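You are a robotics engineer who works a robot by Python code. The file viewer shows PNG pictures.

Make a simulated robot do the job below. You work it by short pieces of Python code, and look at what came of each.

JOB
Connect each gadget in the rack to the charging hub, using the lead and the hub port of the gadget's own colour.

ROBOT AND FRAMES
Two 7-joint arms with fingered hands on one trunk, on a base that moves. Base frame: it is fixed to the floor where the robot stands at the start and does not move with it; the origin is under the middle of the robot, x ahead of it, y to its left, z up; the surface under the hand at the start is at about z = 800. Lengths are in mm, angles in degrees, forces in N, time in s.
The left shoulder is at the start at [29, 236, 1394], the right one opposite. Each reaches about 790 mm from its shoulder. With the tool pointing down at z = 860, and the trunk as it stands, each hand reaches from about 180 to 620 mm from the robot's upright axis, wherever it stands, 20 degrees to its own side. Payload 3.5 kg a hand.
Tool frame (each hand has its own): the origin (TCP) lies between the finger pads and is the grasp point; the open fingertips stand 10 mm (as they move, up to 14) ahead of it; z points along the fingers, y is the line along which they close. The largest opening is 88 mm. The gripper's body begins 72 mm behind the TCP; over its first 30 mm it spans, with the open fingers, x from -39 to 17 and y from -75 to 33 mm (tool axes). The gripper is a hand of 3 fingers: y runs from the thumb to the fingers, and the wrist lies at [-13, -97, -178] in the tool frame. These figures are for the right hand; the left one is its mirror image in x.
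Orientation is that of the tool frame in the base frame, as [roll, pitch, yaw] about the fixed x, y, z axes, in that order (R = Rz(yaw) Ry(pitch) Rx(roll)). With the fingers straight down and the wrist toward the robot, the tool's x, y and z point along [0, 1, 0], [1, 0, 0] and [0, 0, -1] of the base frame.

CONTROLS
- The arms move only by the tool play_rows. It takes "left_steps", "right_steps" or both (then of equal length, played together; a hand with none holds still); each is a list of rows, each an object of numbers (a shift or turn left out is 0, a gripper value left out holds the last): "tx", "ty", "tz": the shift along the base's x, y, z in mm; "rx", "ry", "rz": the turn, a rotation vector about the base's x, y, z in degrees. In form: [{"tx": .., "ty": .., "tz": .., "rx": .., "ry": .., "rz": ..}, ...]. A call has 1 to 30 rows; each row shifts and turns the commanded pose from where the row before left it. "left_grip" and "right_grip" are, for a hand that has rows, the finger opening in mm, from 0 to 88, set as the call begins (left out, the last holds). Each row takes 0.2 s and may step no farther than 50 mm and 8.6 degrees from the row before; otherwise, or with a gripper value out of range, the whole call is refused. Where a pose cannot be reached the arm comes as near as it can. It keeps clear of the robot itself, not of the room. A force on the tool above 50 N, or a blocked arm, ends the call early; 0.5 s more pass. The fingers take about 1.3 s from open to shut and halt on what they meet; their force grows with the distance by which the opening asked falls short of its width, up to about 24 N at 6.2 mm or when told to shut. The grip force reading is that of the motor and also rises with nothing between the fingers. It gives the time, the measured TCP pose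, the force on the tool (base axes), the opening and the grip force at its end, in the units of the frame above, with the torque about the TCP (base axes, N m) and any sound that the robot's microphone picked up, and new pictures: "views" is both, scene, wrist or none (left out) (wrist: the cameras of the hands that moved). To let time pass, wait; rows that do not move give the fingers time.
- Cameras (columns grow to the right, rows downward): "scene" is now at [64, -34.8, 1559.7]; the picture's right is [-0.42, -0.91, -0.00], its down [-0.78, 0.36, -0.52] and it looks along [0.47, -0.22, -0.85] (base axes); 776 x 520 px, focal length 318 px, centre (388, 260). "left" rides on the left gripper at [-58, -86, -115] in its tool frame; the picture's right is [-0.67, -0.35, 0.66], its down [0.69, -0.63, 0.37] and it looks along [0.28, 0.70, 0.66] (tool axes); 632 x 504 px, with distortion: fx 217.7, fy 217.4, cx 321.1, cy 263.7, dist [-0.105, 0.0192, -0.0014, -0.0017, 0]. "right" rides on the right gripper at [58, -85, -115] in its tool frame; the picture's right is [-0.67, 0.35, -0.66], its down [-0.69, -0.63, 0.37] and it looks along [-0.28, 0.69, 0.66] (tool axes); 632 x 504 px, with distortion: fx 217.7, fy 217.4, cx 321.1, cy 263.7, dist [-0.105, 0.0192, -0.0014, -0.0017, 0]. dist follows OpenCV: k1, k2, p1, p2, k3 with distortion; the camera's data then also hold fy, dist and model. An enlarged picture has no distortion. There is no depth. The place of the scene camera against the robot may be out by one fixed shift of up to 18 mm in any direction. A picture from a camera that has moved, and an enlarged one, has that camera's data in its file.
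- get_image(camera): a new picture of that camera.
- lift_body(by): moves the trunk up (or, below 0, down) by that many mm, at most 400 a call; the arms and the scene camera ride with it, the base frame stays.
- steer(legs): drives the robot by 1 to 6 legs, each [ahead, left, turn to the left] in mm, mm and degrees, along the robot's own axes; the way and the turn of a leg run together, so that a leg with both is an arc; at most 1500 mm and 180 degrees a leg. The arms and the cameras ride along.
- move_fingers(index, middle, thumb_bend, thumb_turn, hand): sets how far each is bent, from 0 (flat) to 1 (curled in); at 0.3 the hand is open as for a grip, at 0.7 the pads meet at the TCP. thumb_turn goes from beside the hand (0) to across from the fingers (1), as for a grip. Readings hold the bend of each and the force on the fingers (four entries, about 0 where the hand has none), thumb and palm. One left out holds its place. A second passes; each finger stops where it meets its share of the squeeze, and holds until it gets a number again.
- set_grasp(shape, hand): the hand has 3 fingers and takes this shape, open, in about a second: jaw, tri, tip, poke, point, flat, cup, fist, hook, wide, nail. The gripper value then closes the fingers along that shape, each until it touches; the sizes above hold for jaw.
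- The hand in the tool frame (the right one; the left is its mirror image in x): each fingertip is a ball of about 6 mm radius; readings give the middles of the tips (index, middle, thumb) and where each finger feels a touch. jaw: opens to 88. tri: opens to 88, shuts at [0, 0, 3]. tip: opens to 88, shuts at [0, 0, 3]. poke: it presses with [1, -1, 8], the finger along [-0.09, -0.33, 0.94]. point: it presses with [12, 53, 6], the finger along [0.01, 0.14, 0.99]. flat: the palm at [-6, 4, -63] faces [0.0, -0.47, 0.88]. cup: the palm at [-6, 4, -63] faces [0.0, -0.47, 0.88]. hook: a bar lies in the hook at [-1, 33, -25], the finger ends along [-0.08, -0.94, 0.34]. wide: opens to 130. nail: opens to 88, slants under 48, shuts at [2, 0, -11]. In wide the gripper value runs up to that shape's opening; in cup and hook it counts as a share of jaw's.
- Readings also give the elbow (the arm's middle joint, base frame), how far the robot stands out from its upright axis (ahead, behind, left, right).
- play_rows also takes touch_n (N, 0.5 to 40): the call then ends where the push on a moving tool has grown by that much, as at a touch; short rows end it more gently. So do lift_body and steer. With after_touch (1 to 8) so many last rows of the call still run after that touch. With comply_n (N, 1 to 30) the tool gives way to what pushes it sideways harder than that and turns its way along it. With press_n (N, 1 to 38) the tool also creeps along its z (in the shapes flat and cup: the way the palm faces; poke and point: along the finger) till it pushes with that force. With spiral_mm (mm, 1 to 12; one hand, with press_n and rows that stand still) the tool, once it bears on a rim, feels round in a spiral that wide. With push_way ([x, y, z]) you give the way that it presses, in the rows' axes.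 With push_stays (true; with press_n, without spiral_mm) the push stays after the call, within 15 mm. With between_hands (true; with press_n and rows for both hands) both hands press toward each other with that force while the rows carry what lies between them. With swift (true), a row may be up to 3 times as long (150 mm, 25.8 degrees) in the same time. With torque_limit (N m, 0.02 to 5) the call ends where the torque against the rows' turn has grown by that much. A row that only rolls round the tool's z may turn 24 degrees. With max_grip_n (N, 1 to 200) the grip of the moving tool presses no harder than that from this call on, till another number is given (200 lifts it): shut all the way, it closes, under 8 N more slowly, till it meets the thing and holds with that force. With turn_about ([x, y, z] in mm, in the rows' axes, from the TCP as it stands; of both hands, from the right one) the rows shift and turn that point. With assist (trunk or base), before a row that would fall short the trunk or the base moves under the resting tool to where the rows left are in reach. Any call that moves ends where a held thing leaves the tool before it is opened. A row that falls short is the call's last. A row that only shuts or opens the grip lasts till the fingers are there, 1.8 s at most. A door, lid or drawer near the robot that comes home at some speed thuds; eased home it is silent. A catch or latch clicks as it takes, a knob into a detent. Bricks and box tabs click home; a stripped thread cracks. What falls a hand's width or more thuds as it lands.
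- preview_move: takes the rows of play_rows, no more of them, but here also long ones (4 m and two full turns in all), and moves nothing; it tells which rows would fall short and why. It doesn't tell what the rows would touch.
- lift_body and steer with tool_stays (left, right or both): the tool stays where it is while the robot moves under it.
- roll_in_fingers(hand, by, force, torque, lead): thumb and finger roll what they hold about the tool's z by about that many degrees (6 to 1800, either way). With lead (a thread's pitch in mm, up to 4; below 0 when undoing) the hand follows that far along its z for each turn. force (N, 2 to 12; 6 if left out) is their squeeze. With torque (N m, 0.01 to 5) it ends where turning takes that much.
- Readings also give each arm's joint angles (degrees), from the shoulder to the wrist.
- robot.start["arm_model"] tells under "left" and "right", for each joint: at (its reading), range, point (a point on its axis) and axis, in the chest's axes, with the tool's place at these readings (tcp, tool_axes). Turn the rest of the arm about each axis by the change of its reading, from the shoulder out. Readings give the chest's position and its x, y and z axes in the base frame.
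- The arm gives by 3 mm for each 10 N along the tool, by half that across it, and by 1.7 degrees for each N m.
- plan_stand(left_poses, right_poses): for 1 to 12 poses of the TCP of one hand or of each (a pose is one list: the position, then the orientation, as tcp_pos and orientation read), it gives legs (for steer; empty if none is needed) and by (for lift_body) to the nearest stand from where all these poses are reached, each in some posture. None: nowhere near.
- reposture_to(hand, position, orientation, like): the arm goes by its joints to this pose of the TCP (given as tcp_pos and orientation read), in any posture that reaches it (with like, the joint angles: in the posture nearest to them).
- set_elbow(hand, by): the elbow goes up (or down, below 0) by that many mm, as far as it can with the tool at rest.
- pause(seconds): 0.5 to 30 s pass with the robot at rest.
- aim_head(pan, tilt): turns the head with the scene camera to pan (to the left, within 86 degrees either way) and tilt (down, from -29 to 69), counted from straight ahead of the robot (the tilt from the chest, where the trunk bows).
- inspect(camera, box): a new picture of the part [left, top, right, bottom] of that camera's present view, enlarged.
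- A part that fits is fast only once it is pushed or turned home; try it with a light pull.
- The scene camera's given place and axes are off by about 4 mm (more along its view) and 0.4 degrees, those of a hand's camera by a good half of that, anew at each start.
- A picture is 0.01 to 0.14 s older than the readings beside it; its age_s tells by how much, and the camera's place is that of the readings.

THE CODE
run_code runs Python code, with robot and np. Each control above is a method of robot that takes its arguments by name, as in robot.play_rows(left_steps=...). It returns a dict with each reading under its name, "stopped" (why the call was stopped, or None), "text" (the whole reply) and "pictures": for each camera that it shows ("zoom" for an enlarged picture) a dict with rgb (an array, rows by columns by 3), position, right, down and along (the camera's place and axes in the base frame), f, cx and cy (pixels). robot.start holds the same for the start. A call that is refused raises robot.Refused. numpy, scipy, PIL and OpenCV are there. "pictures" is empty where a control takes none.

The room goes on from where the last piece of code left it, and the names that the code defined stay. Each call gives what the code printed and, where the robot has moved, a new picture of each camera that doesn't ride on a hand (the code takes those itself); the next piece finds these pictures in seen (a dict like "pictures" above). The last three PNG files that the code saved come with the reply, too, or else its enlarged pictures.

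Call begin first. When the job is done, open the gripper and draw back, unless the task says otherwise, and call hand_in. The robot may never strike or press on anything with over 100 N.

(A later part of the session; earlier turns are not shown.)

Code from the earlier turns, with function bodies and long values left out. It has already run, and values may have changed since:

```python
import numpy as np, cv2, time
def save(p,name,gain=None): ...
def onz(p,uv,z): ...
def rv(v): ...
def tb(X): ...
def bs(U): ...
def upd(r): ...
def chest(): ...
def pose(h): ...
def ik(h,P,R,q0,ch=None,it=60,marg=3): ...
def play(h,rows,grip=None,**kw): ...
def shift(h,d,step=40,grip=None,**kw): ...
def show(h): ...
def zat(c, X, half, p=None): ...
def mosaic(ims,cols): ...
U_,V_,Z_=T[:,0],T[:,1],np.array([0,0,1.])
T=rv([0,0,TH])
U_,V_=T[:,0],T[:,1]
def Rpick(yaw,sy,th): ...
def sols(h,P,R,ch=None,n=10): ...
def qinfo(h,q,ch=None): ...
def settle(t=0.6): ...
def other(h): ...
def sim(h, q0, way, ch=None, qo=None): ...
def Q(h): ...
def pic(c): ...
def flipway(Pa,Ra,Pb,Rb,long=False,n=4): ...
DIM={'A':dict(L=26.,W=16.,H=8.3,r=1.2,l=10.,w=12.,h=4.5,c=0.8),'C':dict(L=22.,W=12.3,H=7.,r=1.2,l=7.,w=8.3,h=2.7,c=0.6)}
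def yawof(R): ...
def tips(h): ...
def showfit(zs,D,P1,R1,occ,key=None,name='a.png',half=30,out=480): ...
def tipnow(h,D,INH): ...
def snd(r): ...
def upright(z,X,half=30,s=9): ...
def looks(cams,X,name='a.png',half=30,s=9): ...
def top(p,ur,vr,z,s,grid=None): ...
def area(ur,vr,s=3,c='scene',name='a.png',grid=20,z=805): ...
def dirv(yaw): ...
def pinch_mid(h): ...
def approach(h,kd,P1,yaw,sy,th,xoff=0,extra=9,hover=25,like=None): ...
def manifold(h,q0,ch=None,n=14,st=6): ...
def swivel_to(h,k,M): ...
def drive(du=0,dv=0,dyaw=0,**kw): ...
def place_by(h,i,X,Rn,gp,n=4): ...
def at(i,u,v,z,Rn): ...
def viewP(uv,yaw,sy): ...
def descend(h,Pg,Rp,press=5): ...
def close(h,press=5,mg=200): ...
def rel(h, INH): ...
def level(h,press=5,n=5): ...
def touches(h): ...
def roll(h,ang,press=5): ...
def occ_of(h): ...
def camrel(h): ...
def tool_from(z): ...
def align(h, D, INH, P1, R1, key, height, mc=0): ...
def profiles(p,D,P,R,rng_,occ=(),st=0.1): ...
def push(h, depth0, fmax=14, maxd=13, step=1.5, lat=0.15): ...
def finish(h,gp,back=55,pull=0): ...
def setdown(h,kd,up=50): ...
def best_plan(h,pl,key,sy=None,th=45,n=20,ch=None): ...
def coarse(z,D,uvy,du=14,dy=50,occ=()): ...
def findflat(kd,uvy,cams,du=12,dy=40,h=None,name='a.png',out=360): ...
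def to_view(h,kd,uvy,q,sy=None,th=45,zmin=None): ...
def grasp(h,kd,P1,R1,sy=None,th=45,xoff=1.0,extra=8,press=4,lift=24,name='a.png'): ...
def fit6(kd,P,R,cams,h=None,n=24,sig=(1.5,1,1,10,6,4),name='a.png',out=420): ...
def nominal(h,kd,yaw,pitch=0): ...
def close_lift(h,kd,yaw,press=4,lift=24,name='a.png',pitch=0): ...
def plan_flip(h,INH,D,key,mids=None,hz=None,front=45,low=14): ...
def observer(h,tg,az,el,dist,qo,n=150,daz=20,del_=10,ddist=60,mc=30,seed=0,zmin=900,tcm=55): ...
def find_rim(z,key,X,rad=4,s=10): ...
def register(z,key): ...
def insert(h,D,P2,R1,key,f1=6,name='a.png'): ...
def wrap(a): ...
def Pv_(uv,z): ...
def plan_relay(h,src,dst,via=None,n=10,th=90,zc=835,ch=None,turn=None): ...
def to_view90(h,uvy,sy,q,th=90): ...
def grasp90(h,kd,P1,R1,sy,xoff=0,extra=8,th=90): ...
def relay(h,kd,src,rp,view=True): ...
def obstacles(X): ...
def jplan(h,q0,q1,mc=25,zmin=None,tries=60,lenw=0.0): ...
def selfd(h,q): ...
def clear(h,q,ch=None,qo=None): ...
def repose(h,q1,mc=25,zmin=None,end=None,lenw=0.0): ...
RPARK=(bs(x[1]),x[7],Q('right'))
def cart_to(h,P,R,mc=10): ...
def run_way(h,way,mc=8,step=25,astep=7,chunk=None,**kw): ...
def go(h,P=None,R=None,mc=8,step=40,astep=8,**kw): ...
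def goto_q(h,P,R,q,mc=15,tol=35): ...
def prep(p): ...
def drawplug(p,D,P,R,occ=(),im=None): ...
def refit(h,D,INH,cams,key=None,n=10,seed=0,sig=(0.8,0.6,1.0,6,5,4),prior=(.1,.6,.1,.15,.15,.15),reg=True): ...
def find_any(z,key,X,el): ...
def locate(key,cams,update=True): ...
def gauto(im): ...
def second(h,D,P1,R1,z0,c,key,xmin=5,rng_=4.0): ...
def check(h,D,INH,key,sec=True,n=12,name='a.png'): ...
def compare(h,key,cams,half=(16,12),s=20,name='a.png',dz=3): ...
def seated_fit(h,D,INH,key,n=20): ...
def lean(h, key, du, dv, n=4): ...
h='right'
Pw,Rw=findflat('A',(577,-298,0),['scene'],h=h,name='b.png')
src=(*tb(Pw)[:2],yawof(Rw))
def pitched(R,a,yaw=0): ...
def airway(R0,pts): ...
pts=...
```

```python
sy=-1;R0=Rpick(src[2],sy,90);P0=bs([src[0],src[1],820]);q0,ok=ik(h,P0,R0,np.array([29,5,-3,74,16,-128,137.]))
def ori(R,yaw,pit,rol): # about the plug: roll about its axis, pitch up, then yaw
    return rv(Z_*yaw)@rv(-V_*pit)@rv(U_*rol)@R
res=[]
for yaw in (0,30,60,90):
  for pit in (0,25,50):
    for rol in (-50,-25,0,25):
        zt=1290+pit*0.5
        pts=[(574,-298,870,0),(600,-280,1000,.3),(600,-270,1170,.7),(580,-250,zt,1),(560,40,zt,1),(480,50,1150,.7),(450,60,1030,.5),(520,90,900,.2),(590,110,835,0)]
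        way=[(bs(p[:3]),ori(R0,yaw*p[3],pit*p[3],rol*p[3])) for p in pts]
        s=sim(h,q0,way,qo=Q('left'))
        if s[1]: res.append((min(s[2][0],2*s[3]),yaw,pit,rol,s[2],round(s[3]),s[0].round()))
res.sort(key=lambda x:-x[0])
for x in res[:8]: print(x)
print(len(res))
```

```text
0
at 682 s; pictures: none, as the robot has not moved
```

```python
def trace(h,q,way,ch=None):
    for w in way:
        s=sim(h,q,[w],ch,qo=Q(other(h)) if ch is None else None);print(tb(w[0]).round(),s[1],(round(s[2][0]),s[2][1]),round(s[3]),s[0].round());q=s[0]
        if not s[1]: break
    return q
for yaw,pit,rol in((60,25,-25),(90,25,0),(0,25,0)):
    zt=1290+pit*0.5
    pts=[(574,-298,870,0),(600,-280,1000,.3),(600,-270,1170,.7),(580,-250,zt,1),(560,40,zt,1),(480,50,1150,.7),(450,60,1030,.5),(520,90,900,.2),(590,110,835,0)]
    trace(h,q0,[(bs(p[:3]),ori(R0,yaw*p[3],pit*p[3],rol*p[3])) for p in pts]);print()
print(chest(),[ (j['range']) for j in robot.start['arm_model']['right']['joints']] if 'joints' in robot.start['arm_model']['right'] else robot.start['arm_model']['right'])
```

```text
[ 574. -298.  870.] True (69, 'thumb-hub') 25 [  31.    2.    2.   82.   17. -138.  136.]
[ 600. -280. 1000.] True (81, 'elbow-trunk') 19 [  35.    5.   -3.  101.   20. -145.  122.]
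[ 600. -270. 1170.] True (93, 'elbow-rail') 14 [  45.    9.    2.  121.   34. -150.  104.]
[ 580. -250. 1302.] True (32, 'cam-forearm') 3 [  65.    2.   18.  126.   47. -161.   91.]
[ 560.   40. 1302.] False (33, 'cam-forearm') 0 [  71.  -20.  -12.  107.   24. -161.  117.]

[ 574. -298.  870.] True (69, 'thumb-hub') 25 [  31.    2.    2.   82.   17. -138.  136.]
[ 600. -280. 1000.] True (83, 'elbow-trunk') 21 [  34.    7.    1.  104.   31. -143.  113.]
[ 600. -270. 1170.] True (18, 'cam-forearm') 3 [  62.   -8.   38.  114.   46. -161.   70.]
[ 580. -250. 1302.] True (-26, 'cam-forearm') 3 [ 115.   -8.   89.  101.   12. -161.   25.]
[ 560.   40. 1302.] False (-21, 'cam-forearm') 0 [ 117.  -20.   86.  101.   15. -161.   38.]

[ 574. -298.  870.] True (69, 'thumb-hub') 25 [  31.    2.    2.   82.   17. -138.  136.]
[ 600. -280. 1000.] True (77, 'elbow-trunk') 11 [  41.   -4.   10.   93.   16. -153.  135.]
[ 600. -270. 1170.] True (84, 'elbow-trunk') 3 [  62.  -10.   21.  101.    5. -161.  124.]
[ 580. -250. 1302.] True (109, 'elbow-trunk') 3 [  83.  -13.   29.  101.   -8. -161.  115.]
[ 560.   40. 1302.] False (104, 'elbow-trunk') 0 [  84.  -20.   25.   96.  -11. -161.  122.]

(array([  77.7,  -13. , 1241.4]), array([[ 0.95,  0.29,  0.05],
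       [-0.29,  0.96, -0.02],
       [-0.05, -0.  ,  1.  ]])) {'at': [-3.58, 27.94, 13.98, 114.26, 59.19, -92.35, 26.42], 'range': [[-66.0, 170.0], [-23.0, 147.0], [-147.0, 147.0], [2.0, 144.0], [-164.0, 164.0], [-164.0, 164.0], [-172.0, 172.0]], 'point': [[37.5, -171.1, 1.4], [36.3, -238.5, 1.6], [30.9, -280.9, -78.0], [46.3, -386.4, -262.1], [139.5, -403.2, -246.7], [316.4, -406.7, -166.2], [349.6, -406.8, -210.0]], 'axis': [[-0.0005, -0.9549, 0.2968], [-0.9982, 0.0185, 0.0578], [-0.0598, -0.4691, -0.8811], [-0.2307, -0.8523, 0.4694], [0.91, -0.0181, 0.4143], [0.6091, -0.7759, -0.1645], [0.604, -0.0016, -0.797]], 'slides': [False, False, False, False, False, False, False], 'tcp': [413.8, -394.4, -343.8], 'tool_axes': [[0.0, 1.0, -0.0019], [1.0, 0.0, 0.0027], [0.0027, -0.0019, -1.0]]}
at 682 s; pictures: none, as the robot has not moved
```

```python
r=upd(robot.aim_head(pan=75,tilt=60));save(r['pictures']['scene'],'a.png')
print({k:v for k,v in r.items() if 'stand' in k or 'base' in k or 'out' in k})
upd(robot.aim_head(pan=0,tilt=55));
print(r['text'][-900:])
```

```text
{'stands out': [654.0, 264.0, 564.0, 398.0]}
7.6, -11.8]]
left_joint angles: [61.8, 74.0, -92.5, 100.6, 77.7, 40.7, -90.4]
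left_elbow: [431.4, 390.7, 1223.3]
right_tcp_pos: [596.9, -415.5, 1008.6]
right_orientation: [-172.2, -4.7, 38.0]
right_ft_force: [0.3, -0.5, -0.4]
right_wrist_torque: [-0.03, -0.01, 0.04]
right_width: 82.6
right_grasp_force: 0.1
right_shape: nail
right_bend: [0.3, 0.93, 0.34, 0.98]
right_finger forces: [0.0, 0.1, 0.0, 0.0, 0.0, 0.1]
right_fingertips: [[0.0, 48.9, 2.2], [-7.9, -3.4, -40.4], [0.5, -49.7, 0.1]]
right_joint angles: [51.3, 26.4, -17.3, 79.9, 58.6, -121.2, 98.8]
right_elbow: [264.4, -410.6, 1087.4]
trunk travel left (down, up): [-318.0, 137.0]
robot x, y, heading: [88.8, -17.0, -16.9]
stands out: [654.0, 264.0, 564.0, 398.0]
chest position: [77.7, -13.0, 1241.4]
chest axes: [[0.9544, -0.2934, -0.0547], [0.2939, 0.9559, -0.0007], [0.0525, -0.0154, 0.9985]]
head pan, tilt: [74.9, 60.0]
stops so far: 1
at 685 s; pictures: scene, a.png
```

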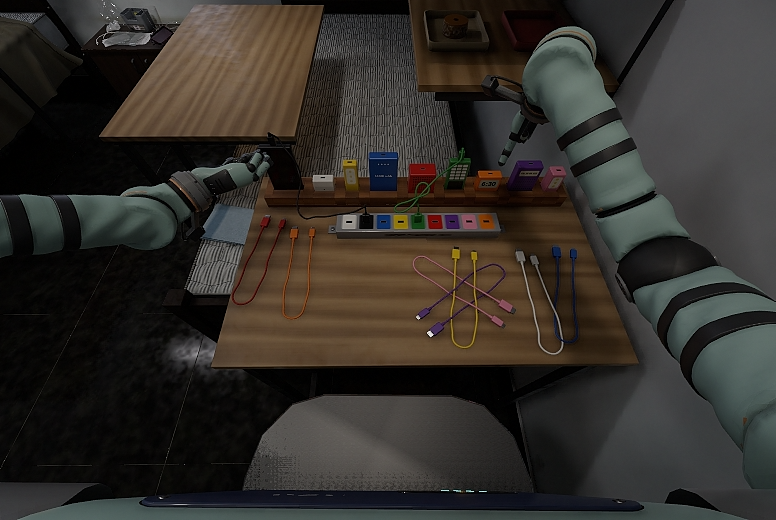

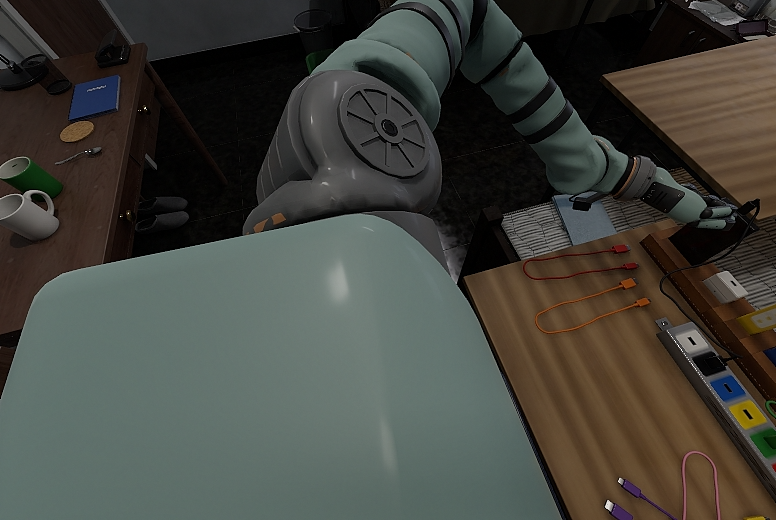

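```python
p=r['pictures']['scene']
for uv,z in (((147,46),750),((122,200),750),((100,262),750),((147,46),650),((100,262),650),((188,203),0),((188,218),0),((226,182),0),((478,212),0),((497,208),0),((465,278),801),((565,519),801)):
    print(uv,z,tb(onz(p,uv,z)).round())
```

```text
(147, 46) 750 [-473. 1733.  750.]
(122, 200) 750 [-470.  870.  750.]
(100, 262) 750 [-499.  668.  750.]
(147, 46) 650 [-564. 1980.  650.]
(100, 262) 650 [-594.  756.  650.]
(188, 203) 0 [-746. 1597.    0.]
(188, 218) 0 [-743. 1480.    0.]
(226, 182) 0 [-519. 1693.    0.]
(478, 212) 0 [ 830. 1001.    0.]
(497, 208) 0 [939. 993.  -0.]
(465, 278) 801 [337. 330. 801.]
(565, 519) 801 [322. -85. 801.]
at 685 s; pictures: none, as the robot has not moved
```

```python
h='right';sy=-1
play(h,[{}]*3,grip=DIM['A']['W']+8)
to_view90(h,src,sy,q0);show(h)
P1,R1=findflat('A',src,[h],du=5,dy=12,h=h,name='b.png');print(tb(P1),yawof(R1))
save(pic(h),'a.png')
```

```text
right tb [ 535.07 -307.17  832.8 ] z [-0.01 -0.   -1.  ] y [ 0.01 -1.    0.  ] F [0.5, -0.8, 1.0] w 23.4 ff [0.0, 0.1, 0.1, 0.0, 0.0, 0.0] q [  22.    2.    0.   87.   14. -133.  134.] elb [ 238. -237.  964.]
found A [ 573.54 -297.53] 0.4 [0.98 0.98 0.98]
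[ 573.54 -297.53  805.5 ] 0.42667183946557175
at 694 s; pictures: scene, b.png, a.png
```

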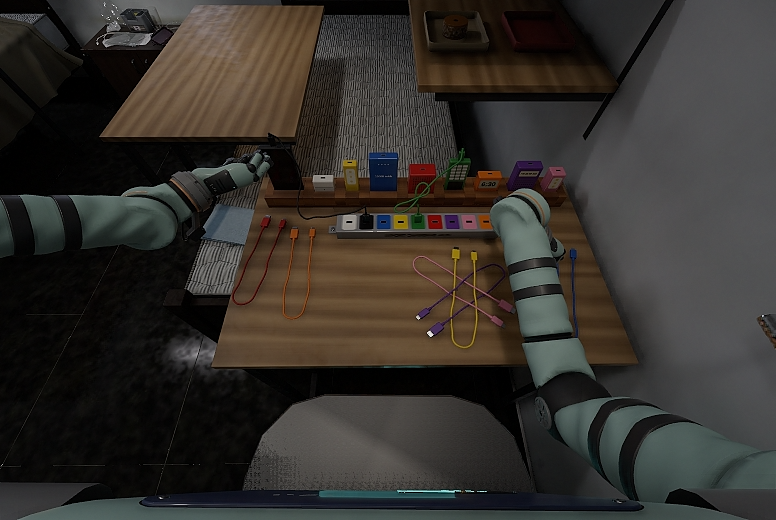

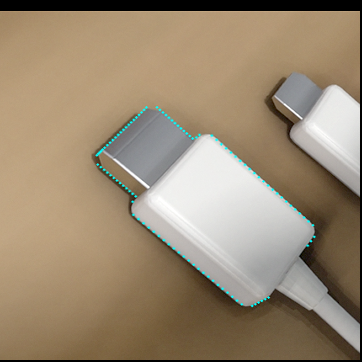

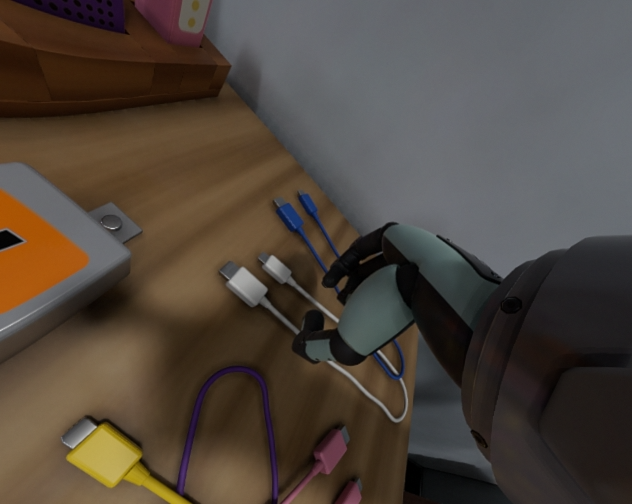

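```python
grasp90(h,'A',P1,R1,sy,xoff=4);show(h)
save(zat(h,pose(h)[0],90),'a.png')
```

```text
STOP stopped in row 8 (right hand): the force on the tool changed by as much as was asked; the commanded pose now lies on the row's line, as far along as the tool got
tips [ 578.69 -314.56  808.36  577.7  -279.06  809.64] F [ 0.83 -0.11  1.65] [1.4, 0.0, 0.1, 0.0, 0.1, 0.1]
 touches [[572.7, -328.9, 811.5], None, None]
Traceback (most recent call last):
  File "code148", line 1, in <module>
    grasp90(h,'A',P1,R1,sy,xoff=4);show(h)
    ~~~~~~~^^^^^^^^^^^^^^^^^^^^^^^
Unsafe: finger stands on something
at 703 s; pictures: scene, a.png
```

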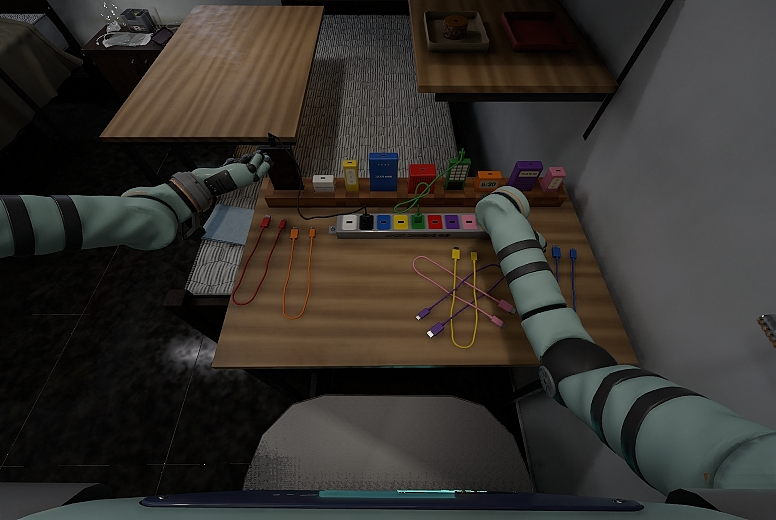

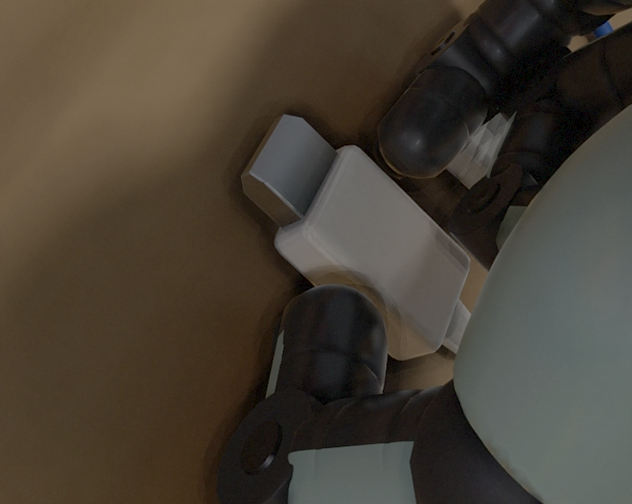

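```python
shift(h,[0,0,4],step=2);shift(h,bs([1.5,3.3,0]),step=2)
r=play(h,[dict(tz=-1.5)]*7,touch_n=2.5)
r=play(h,[{}]*3,press_n=3,push_way=[0,0,-1]);print((tips(h)@T)[[0,2]],r['right_finger forces']);touches(h)
save(zat(h,pose(h)[0],60),'a.png')
```

```text
STOP stopped in row 6 (right hand): the force on the tool changed by as much as was asked; the commanded pose now lies on the row's line, as far along as the tool got
[[ 578.93 -312.93  806.14]
 [ 577.87 -277.04  808.27]] [3.9, 0.1, 0.0, 0.1, 0.1, 0.0]
at 706 s; pictures: scene, a.png
```

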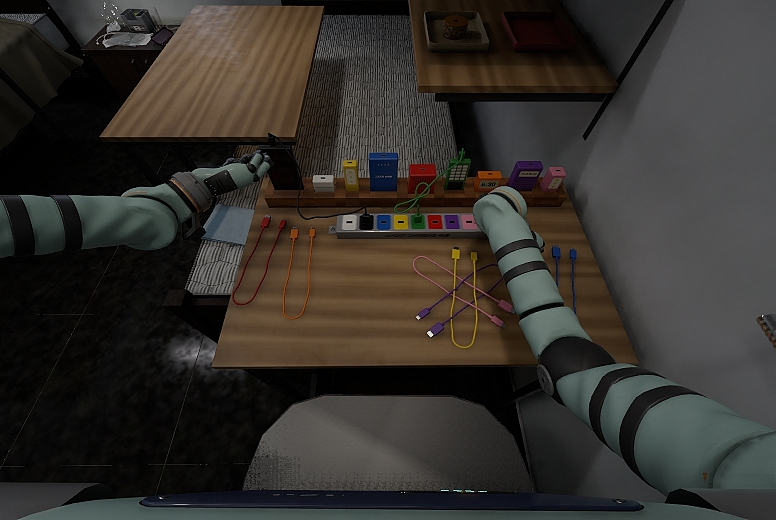

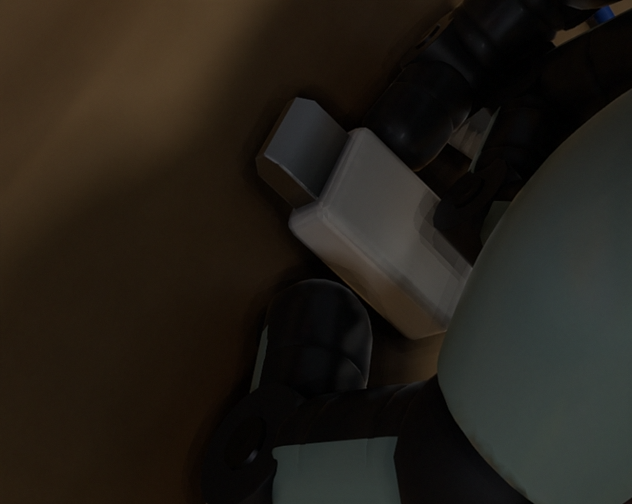

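```python
INH=close_lift(h,'A',yawof(R1));show(h)
```

```text
closed [ 580.88 -304.26  805.63  578.95 -279.37  805.88] 13.5 [10.8, 0.1, 0.1, 0.0, 9.7, 0.0]
fit [0.48 0.42 0.4 ] [0.53] moved [-4.87 -2.05 -2.17] [ 0.5  2.  -0.6] tips [[4.8, -12.3, 1.1], [4.4, 12.6, 2.3]] reg []
 w 11.2 20.3
right tb [ 578.89 -293.48  817.5 ] z [ 0.  0. -1.] y [ 0.01 -1.    0.  ] F [-0.6, -0.1, -0.6] w 11.2 ff [20.3, 0.0, 0.0, 0.0, 20.3, 0.1] q [  30.    4.   -1.   72.   12. -126.  136.] elb [ 277. -235.  988.]
at 711 s; pictures: scene, a.png
```

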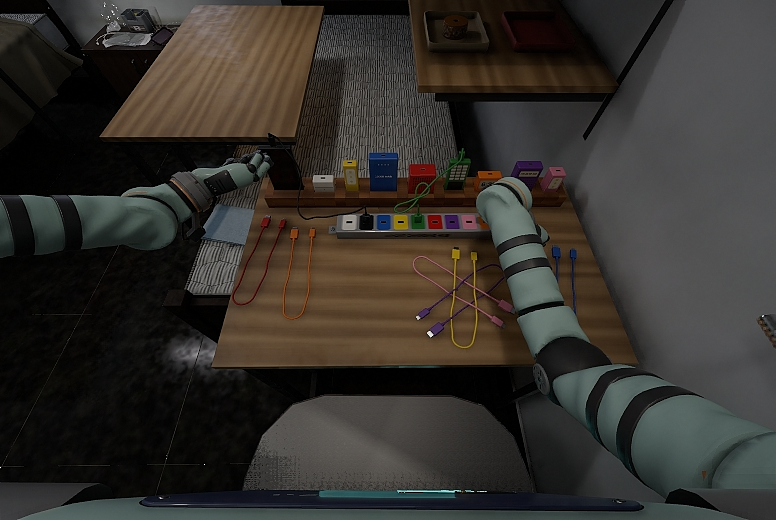

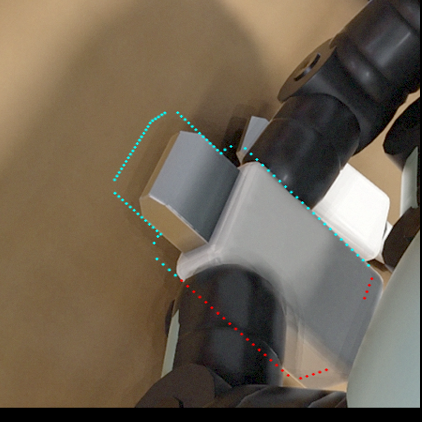

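```python
R0=pose(h)[1];res=[]
for yaw in (0,20,40,60):
  for pit in (0,20,40):
    for rol in (-75,-60,-45,-25,0):
        zt=1280+pit*0.5
        pts=[(590,-290,870,0),(640,-270,1000,.3),(640,-260,1150,.7),(600,-250,zt,1)]
        way=[(bs(p[:3]),ori(R0,yaw*p[3],pit*p[3],rol*p[3])) for p in pts]
        s=sim(h,Q(h),way,qo=Q('left'))
        if s[1]: res.append((min(s[2][0],2*s[3]),yaw,pit,rol,s[2],round(s[3]),s[0].round(),way))
res.sort(key=lambda x:-x[0])
for x in res[:6]: print(x[:7])
way=res[0][7]
run_way(h,way[:2],step=12,astep=4);show(h);save(pic(h),'a.png')
```

```text
(np.float64(48.29171713435756), 40, 40, -75, (58.13848625167623, 'elbow-rail'), 24, array([  54.,   23.,  -31.,  109.,  -17., -140.,  134.]))
(np.float64(48.29171713435756), 40, 40, -60, (62.69827016622389, 'thumb-hub'), 24, array([  53.,   20.,  -23.,  117.,   -6., -139.,  126.]))
(np.float64(44.51133807007548), 40, 40, -45, (62.69827016622389, 'thumb-hub'), 22, array([  54.,   15.,  -12.,  122.,    7., -140.,  119.]))
(np.float64(42.34258090213143), 40, 20, -60, (52.03069486493888, 'elbow-rail'), 21, array([  54.,   24.,  -26.,  117.,    2., -143.,  113.]))
(np.float64(34.87321912585634), 60, 40, -25, (47.986325665486135, 'cam-forearm'), 17, array([  58.,    9.,   16.,  127.,   49., -145.,  100.]))
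(34.47738180426491, 60, 0, -45, (34.47738180426491, 'elbow-rail'), 18, array([  53.,   27.,  -13.,  126.,   32., -139.,   86.]))
right tb [ 638.61 -271.03  999.1 ] z [ 0.26 -0.34 -0.91] y [ 0.12 -0.92  0.38] F [-0.4, 0.3, -0.6] w 11.0 ff [20.4, 0.1, 0.0, 0.0, 20.4, 0.0] q [  40.    5.  -12.   85.    2. -137.  133.] elb [ 321. -229. 1014.]
at 717 s; pictures: scene, a.png
```

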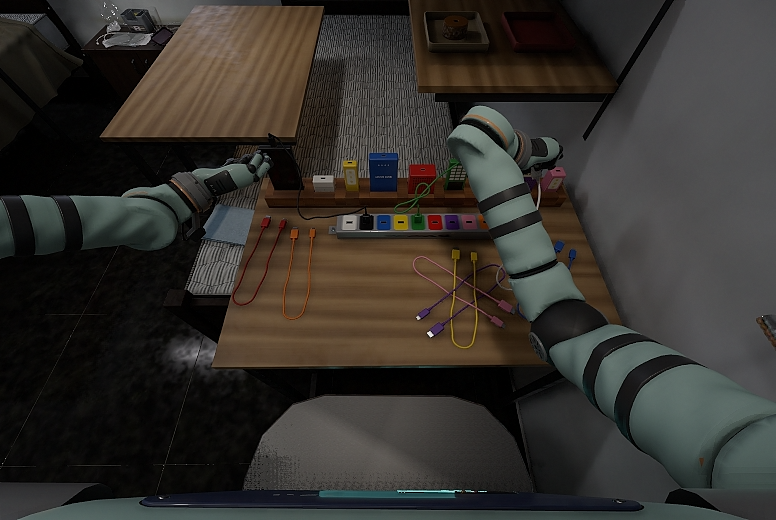

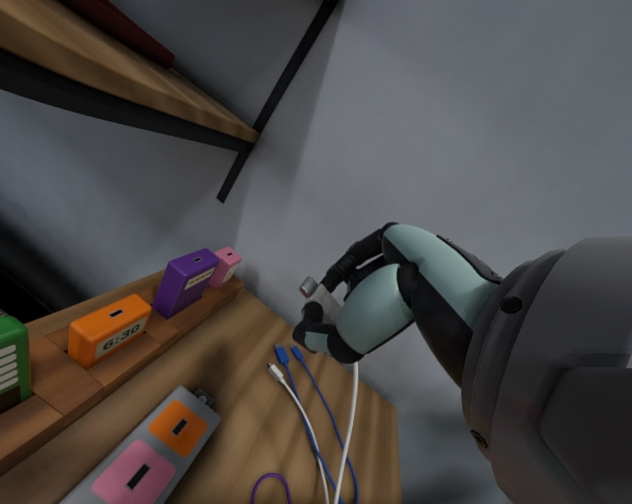

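```python
run_way(h,way[2:3],step=10,astep=4);show(h)
z1=zat('scene',bs([500,-320,850]),110);save(z1,'b.png');save(pic(h),'a.png')
```

```text
right tb [ 642.18 -260.32 1150.5 ] z [ 0.63 -0.56 -0.53] y [-0.04 -0.71  0.7 ] F [-0.1, 0.4, -0.2] w 10.5 ff [22.3, 0.0, 0.0, 0.0, 22.3, 0.0] q [  44.   16.  -27.   99.  -11. -136.  135.] elb [ 338. -276. 1037.]
at 723 s; pictures: scene, b.png, a.png
```

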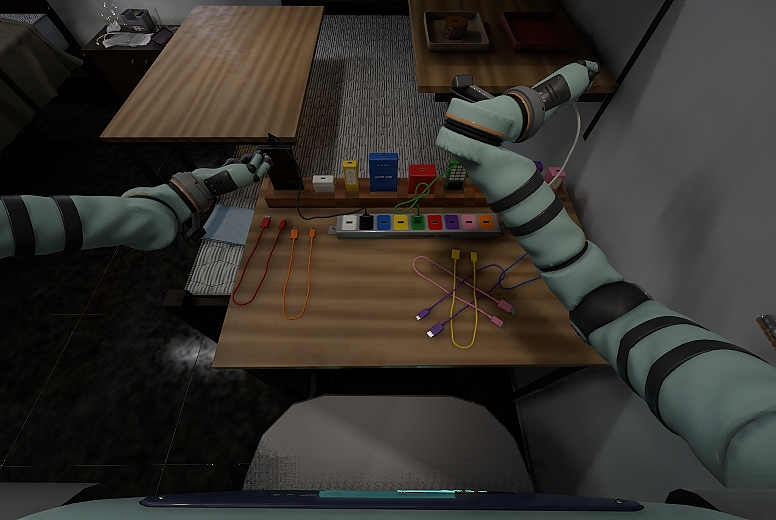

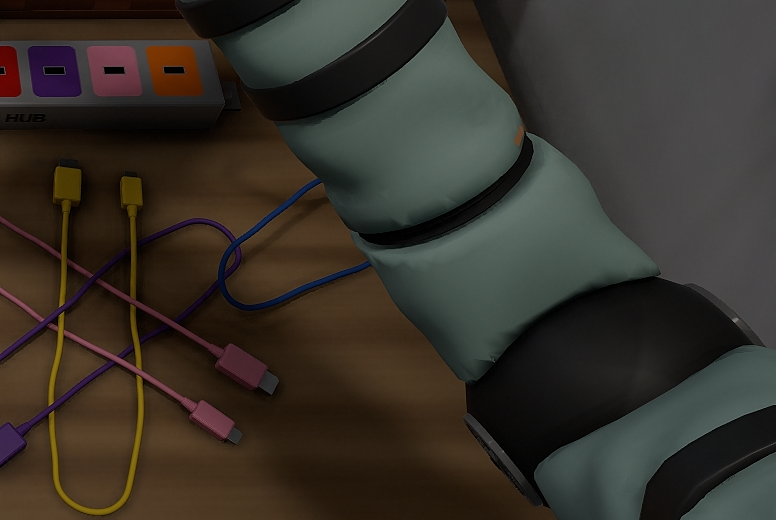

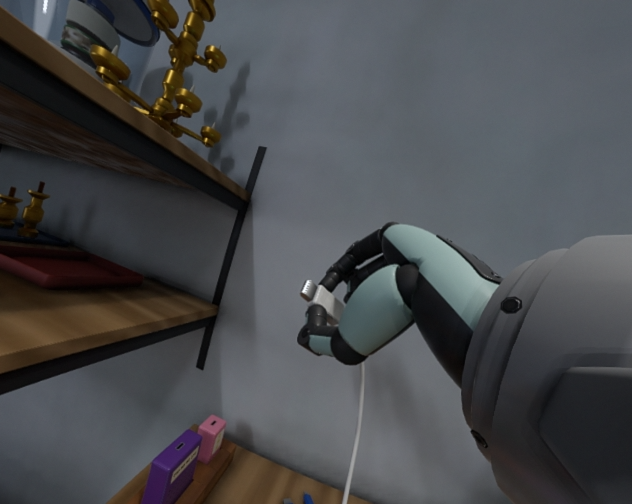

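```python
save(pic('left'),'a.png');save(zat('left',bs([560,-320,900]),75),'b.png')
```

```text
at 725 s; pictures: a.png, b.png
```

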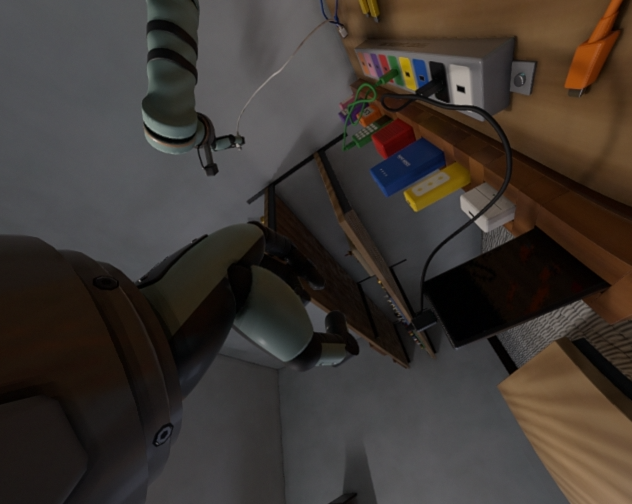

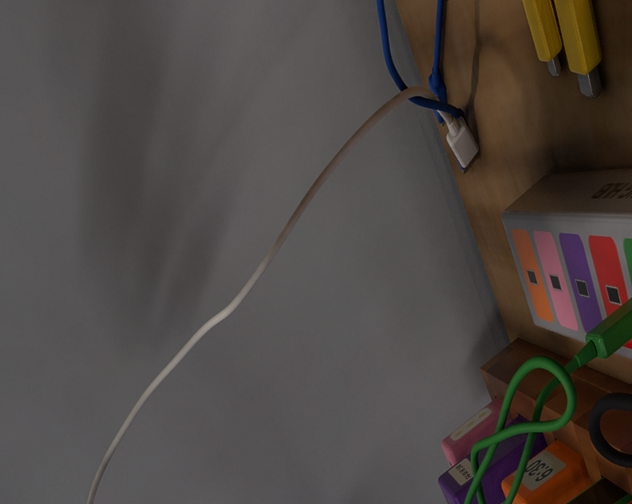

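```python
Pa,Ra=pose(h);Pb,Rb=way[3];mid=flipway(Pa,Ra,Pb,Rb,False,2)
run_way(h,mid[:1],step=8,astep=3);settle(.5);z1=zat('left',bs([560,-320,850]),60)
run_way(h,mid[1:],step=8,astep=3);settle(1);show(h);z2=zat('left',bs([560,-300,870]),60)
save(np.hstack([upright(z1,bs([560,-320,850]),110,2.2),upright(z2,bs([560,-300,870]),110,2.2)]),'a.png')
```

```text
right tb [ 600.08 -249.68 1299.5 ] z [ 0.75 -0.63 -0.19] y [-0.31 -0.59  0.74] F [0.3, 0.0, -0.1] w 10.8 ff [21.2, 0.0, 0.0, 0.0, 21.4, 0.0] q [  54.   22.  -31.  109.  -18. -140.  134.] elb [ 377. -294. 1088.]
at 733 s; pictures: scene, a.png
```

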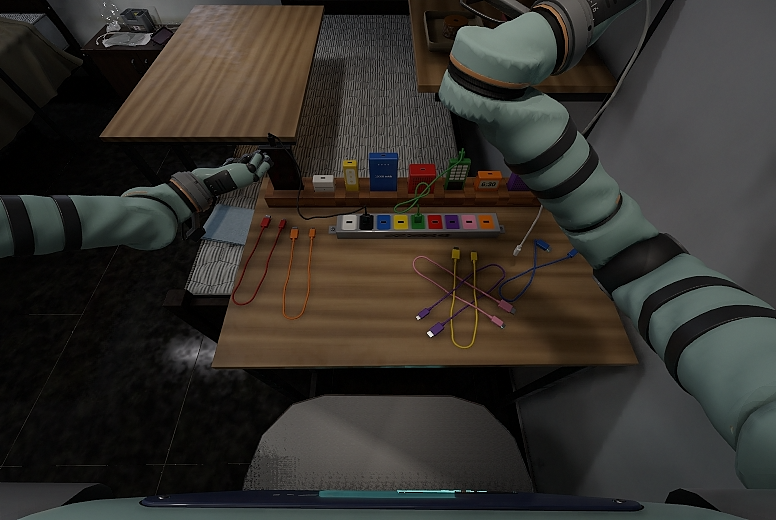

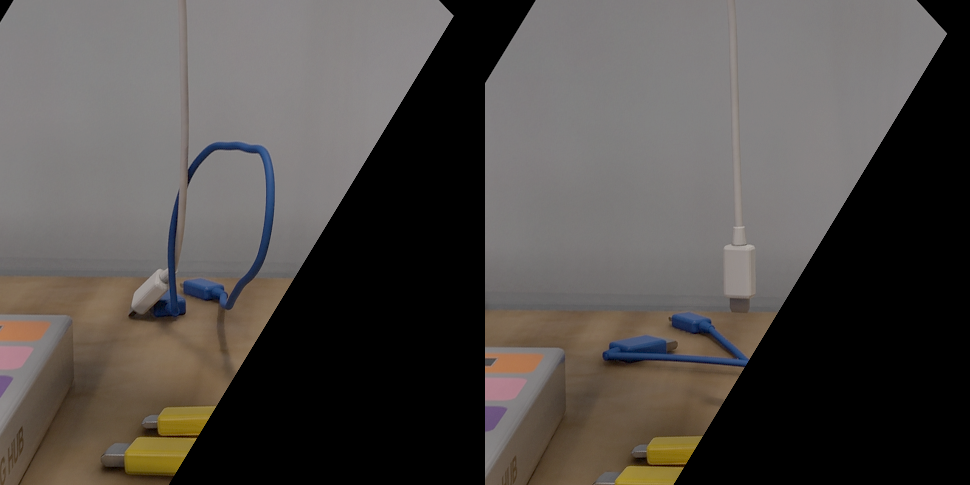

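```python
shift(h,[0,0,15],step=8)
r=drive(0,290,0);upd(robot.pause(seconds=2));show(h);print(tb(chest()[0]))
zs=[zat(c,bs([545,30,860]),60 if c=='scene' else 70) for c in('scene','left')]
save(mosaic([upright(z,bs([545,30,860]),70,3.3) for z in zs],2),'a.png')
```

```text
base [ 89.85 306.43] -1.1999999999999993 None
right tb [ 601.91   44.36 1316.6 ] z [ 0.75 -0.63 -0.19] y [-0.31 -0.59  0.74] F [0.0, -0.4, 0.2] w 10.7 ff [22.8, 0.0, 0.2, 0.0, 23.0, 0.1] q [  56.   23.  -30.  109.  -17. -140.  132.] elb [ 386.    3. 1099.]
[  79.26  304.52 1243.2 ]
at 742 s; pictures: scene, a.png
```

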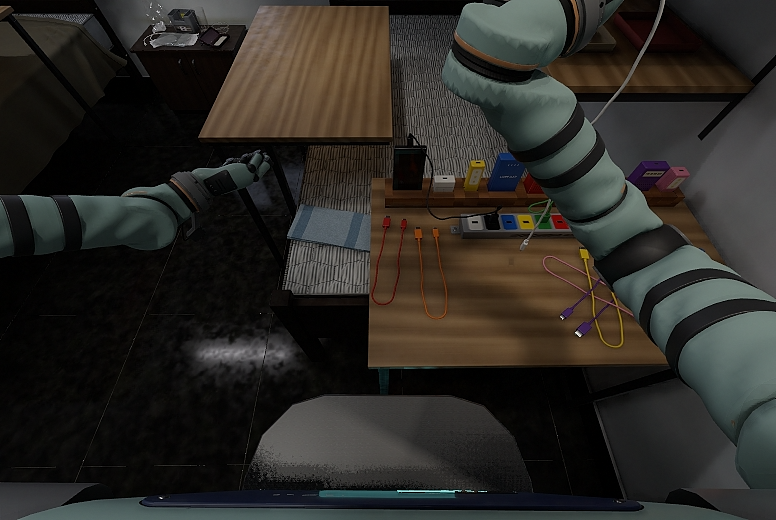

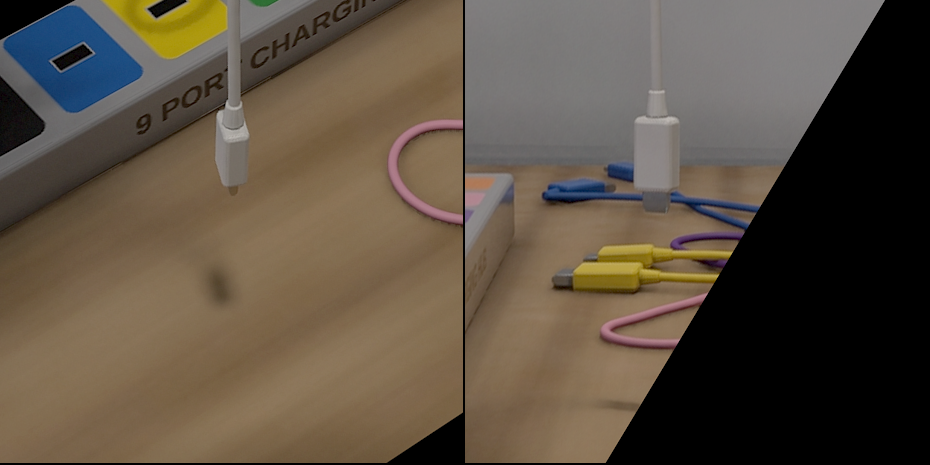

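```python
for o in ((0,40,-10),(0,30,0),(-15,40,-20),(-20,45,-20),(0,50,0)):
    s=sim(h,Q(h),[(bs([640,70,1295]),ori(R0,*o))],qo=Q('left'));print(o,s[1],s[2],round(s[3]),s[0].round())
```

```text
(0, 40, -10) True (126.90395726550659, 'elbow-trunk') 14 [  72.   -7.    9.   94.   -4. -150.  133.]
(0, 30, 0) True (126.0202015572273, 'elbow-trunk') 8 [  80.  -10.   23.   90.    0. -156.  128.]
(-15, 40, -20) True (123.2051169377888, 'elbow-trunk') 9 [  78.   -9.   12.   74.  -21. -155.  151.]
(-20, 45, -20) True (121.23446758449057, 'elbow-trunk') 9 [  78.  -10.   13.   72.  -24. -155.  159.]
(0, 50, 0) True (124.72423743086105, 'elbow-trunk') 17 [  68.   -6.   10.  105.    2. -144.  133.]
at 742 s; pictures: none, as the robot has not moved
```

```python
go(h,bs([630,60,1305]),ori(R0,0,45,0),step=8,astep=4);upd(robot.pause(seconds=2))
X=bs([575,55,850]);zs=[zat(c,X,60 if c=='scene' else 70) for c in('scene','left')]
save(mosaic([upright(z,X,70,3.3) for z in zs],2),'a.png')
```

```text
at 750 s; pictures: scene, a.png
```

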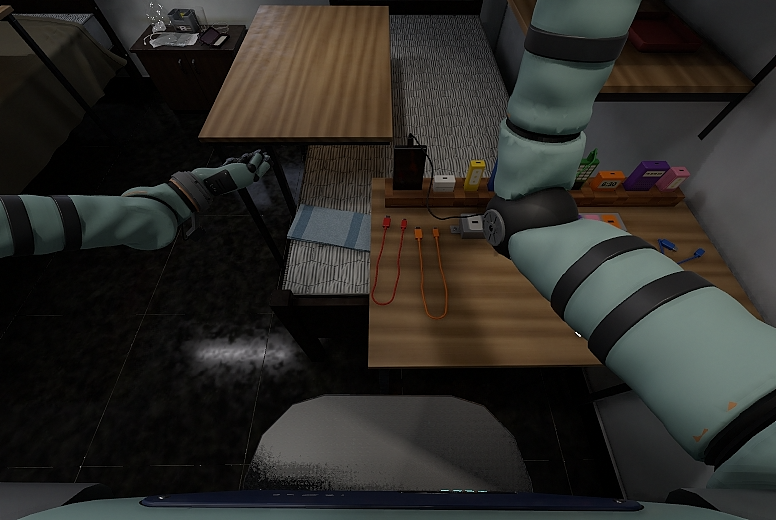

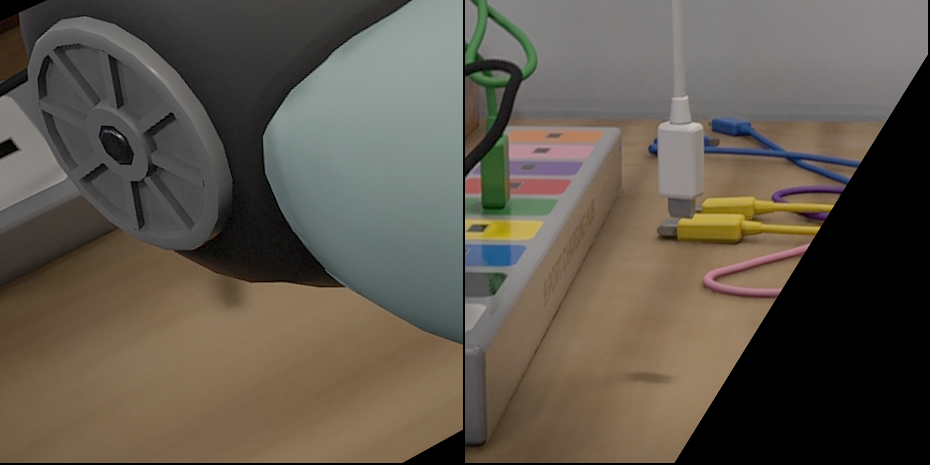

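```python
shift(h,bs([10,-45,-35]),step=6);settle(1)
shift(h,bs([0,4,-14]),step=3);shift(h,bs([-10,40,-22]),step=4);shift(h,bs([-50,15,-12]),step=5)
X=bs([570,40,830]);z1=zat('left',X,70)
shift(h,bs([-70,0,-25]),step=6);show(h);z2=zat('left',X,70)
save(mosaic([upright(z,X,70,3.3) for z in (z1,z2)],2),'a.png')
```

```text
right tb [ 523.37   73.42 1203.4 ] z [ 0.71  0.01 -0.7 ] y [ 0.01 -1.    0.  ] F [-0.1, 0.4, 0.2] w 10.1 ff [21.4, 0.0, 0.0, 0.1, 21.4, 0.0] q [  46.  -14.   -3.  133.    9. -165.  140.] elb [ 325.  164. 1039.]
at 765 s; pictures: scene, a.png
```

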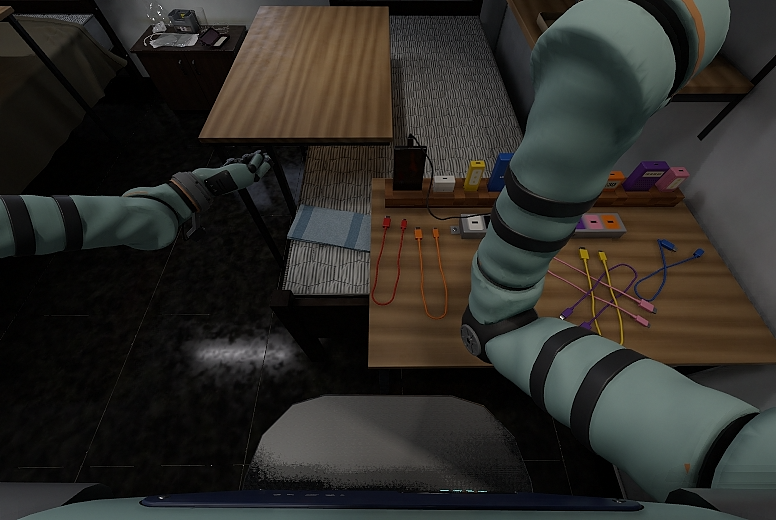

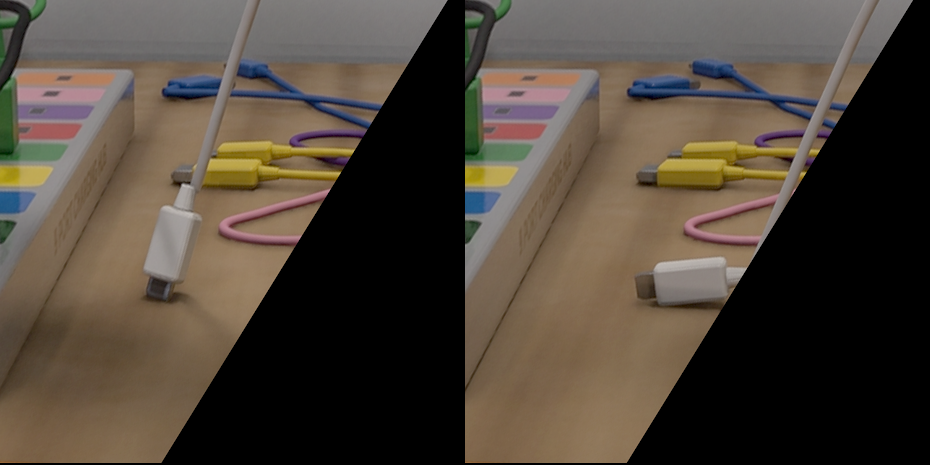

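```python
go(h,bs([525,70,1130]),ori(R0,0,45,0),step=8,astep=3);show(h)
drive(-90,0,0);show(h)
way=[(bs([450,80,1020]),ori(R0,0,30,0)),(bs([470,105,930]),ori(R0,0,15,0)),(bs([540,120,870]),ori(R0,0,0,0)),(bs([585,122,840]),ori(R0,0,0,0))]
trace(h,Q(h),way)
run_way(h,way[:3],step=10,astep=3);show(h);save(zat('left',bs([500,60,810]),130),'a.png');save(pic(h),'b.png')
```

```text
right tb [ 525.95   69.89 1130.5 ] z [ 0.71 -0.   -0.7 ] y [ 0. -1.  0.] F [0.6, 1.0, -0.9] w 9.9 ff [21.5, 0.0, 0.0, 0.0, 21.5, 0.0] q [  32.   -4.  -13.  134.   18. -164.  155.] elb [281. 106. 989.]
base [  3.02 302.19] -1.2999999999999972 None
right tb [ 435.78   69.99 1131.3 ] z [ 0.71 -0.   -0.7 ] y [ 0. -1.  0.] F [0.0, -0.6, -0.9] w 9.9 ff [21.4, 0.0, 0.1, 0.0, 21.5, 0.1] q [  32.   -4.  -12.  134.   18. -164.  155.] elb [191. 106. 988.]
[ 450.   80. 1020.] True (36, 'elbow-trunk') 3 [  24.   -3.  -14.  119.   20. -157.  157.]
[470. 105. 930.] True (32, 'elbow-trunk') 8 [  27.   -5.  -13.   98.   22. -153.  159.]
[540. 120. 870.] True (50, 'elbow-trunk') 13 [  49.   -2.  -11.   54.   28. -138.  157.]
[585. 122. 840.] False (88, 'thumb-hub') 0 [ 73.  -3. -28.   5.  30. -97. 146.]
right tb [539.23 119.42 869.1 ] z [ 0.  0. -1.] y [ 0. -1. -0.] F [0.2, -0.5, 0.1] w 10.0 ff [21.5, 0.0, 0.1, 0.0, 21.5, 0.0] q [  48.   -1.  -13.   56.   31. -140.  160.] elb [ 255.  104. 1044.]
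at 782 s; pictures: scene, a.png, b.png
```

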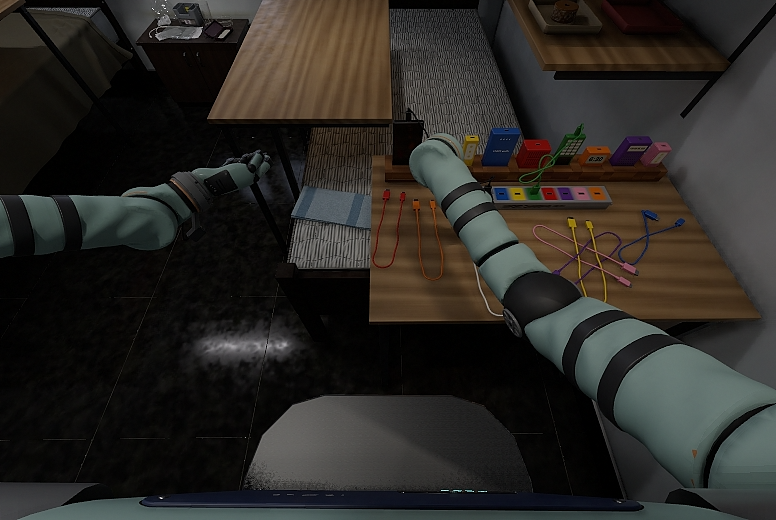

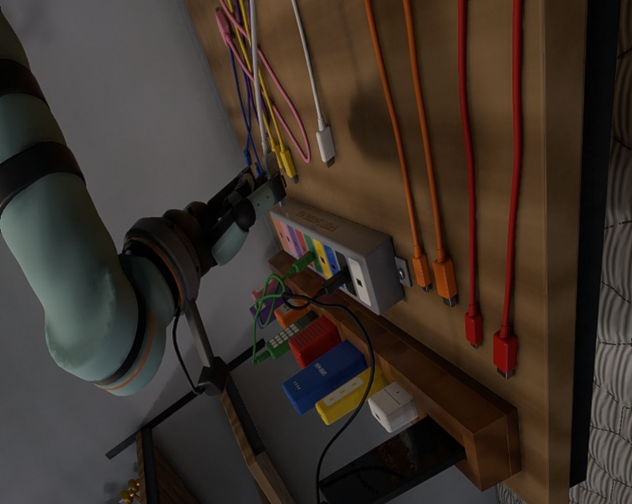

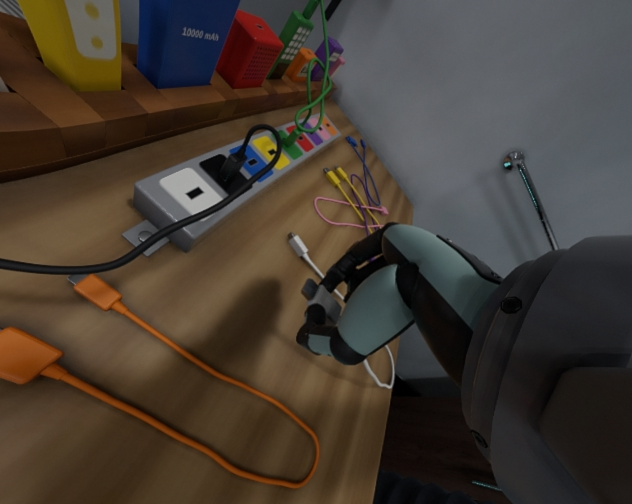

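```python
drive(60,0,0);go(h,bs([580,120,840]),ori(R0,0,0,0),step=10);setdown(h,'A',up=60);settle(.8);show(h)
save(pic(h),'a.png')
```

```text
base [ 59.69 301.27] -1.1999999999999993 None
STOP stopped in row 7 (right hand): the force on the tool changed by as much as was asked; the commanded pose now lies on the row's line, as far along as the tool got
right tb [581.79 119.84 867.9 ] z [ 0.  0. -1.] y [ 0.01 -1.   -0.  ] F [-0.1, -0.7, -0.4] w 25.1 ff [0.0, 0.0, 0.0, 0.1, 0.1, 0.0] q [  44.   -2.  -13.   63.   32. -145.  161.] elb [ 298.  101. 1026.]
at 793 s; pictures: scene, a.png
```

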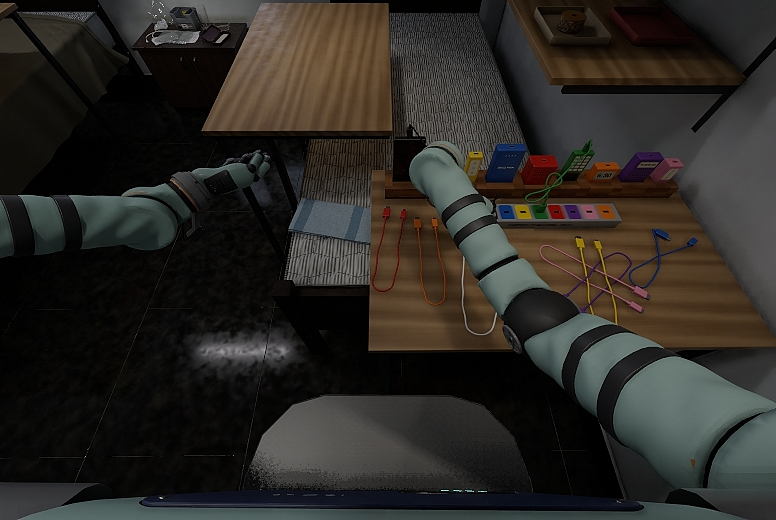

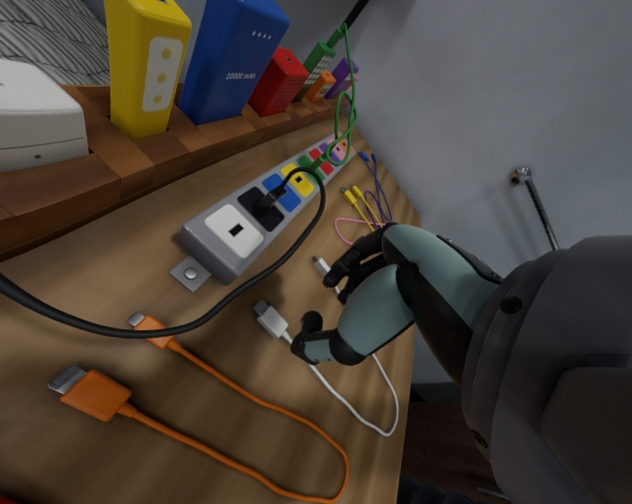

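```python
pA=pic('right')
go(h,bs([560,100,960]),ori(R0,0,0,0),step=15);go(h,bs([540,60,1020]),ori(R0,40,0,0),step=20);show(h)
drive(0,-300,0);show(h);show('left')
pB=zat('scene',bs([700,140,900]),90);save(pB,'a.png');area((330,700),(-100,340),s=2,name='b.png')
```

```text
right tb [ 541.33   59.14 1019.5 ] z [ 0.01 -0.   -1.  ] y [ 0.65 -0.76  0.01] F [-0.4, 0.4, 0.7] w 25.1 ff [0.0, 0.0, 0.0, 0.1, 0.1, 0.0] q [  34.    2.   -3.  111.   41. -160.  112.] elb [267.  70. 998.]
base [57.27  0.29] -1.1999999999999993 None
right tb [ 540.5  -245.23 1020.5 ] z [ 0.01 -0.   -1.  ] y [ 0.65 -0.76  0.01] F [-1.1, -0.4, -0.3] w 25.1 ff [0.0, 0.1, 0.0, 0.0, 0.0, 0.1] q [  34.    2.   -3.  111.   41. -160.  112.] elb [ 266. -235.  998.]
left tb [ 632.09  239.79 1020.9 ] z [ 0.98 -0.06 -0.2 ] y [-0.02 -0.98  0.21] F [0.9, -0.2, -0.1] w 23.4 ff [0.0, 0.1, 0.0, 0.0, 0.0, 0.0] q [ 62.  74. -92. 100.  78.  41. -90.] elb [ 278.  488. 1225.]
at 802 s; pictures: scene, a.png, b.png
```

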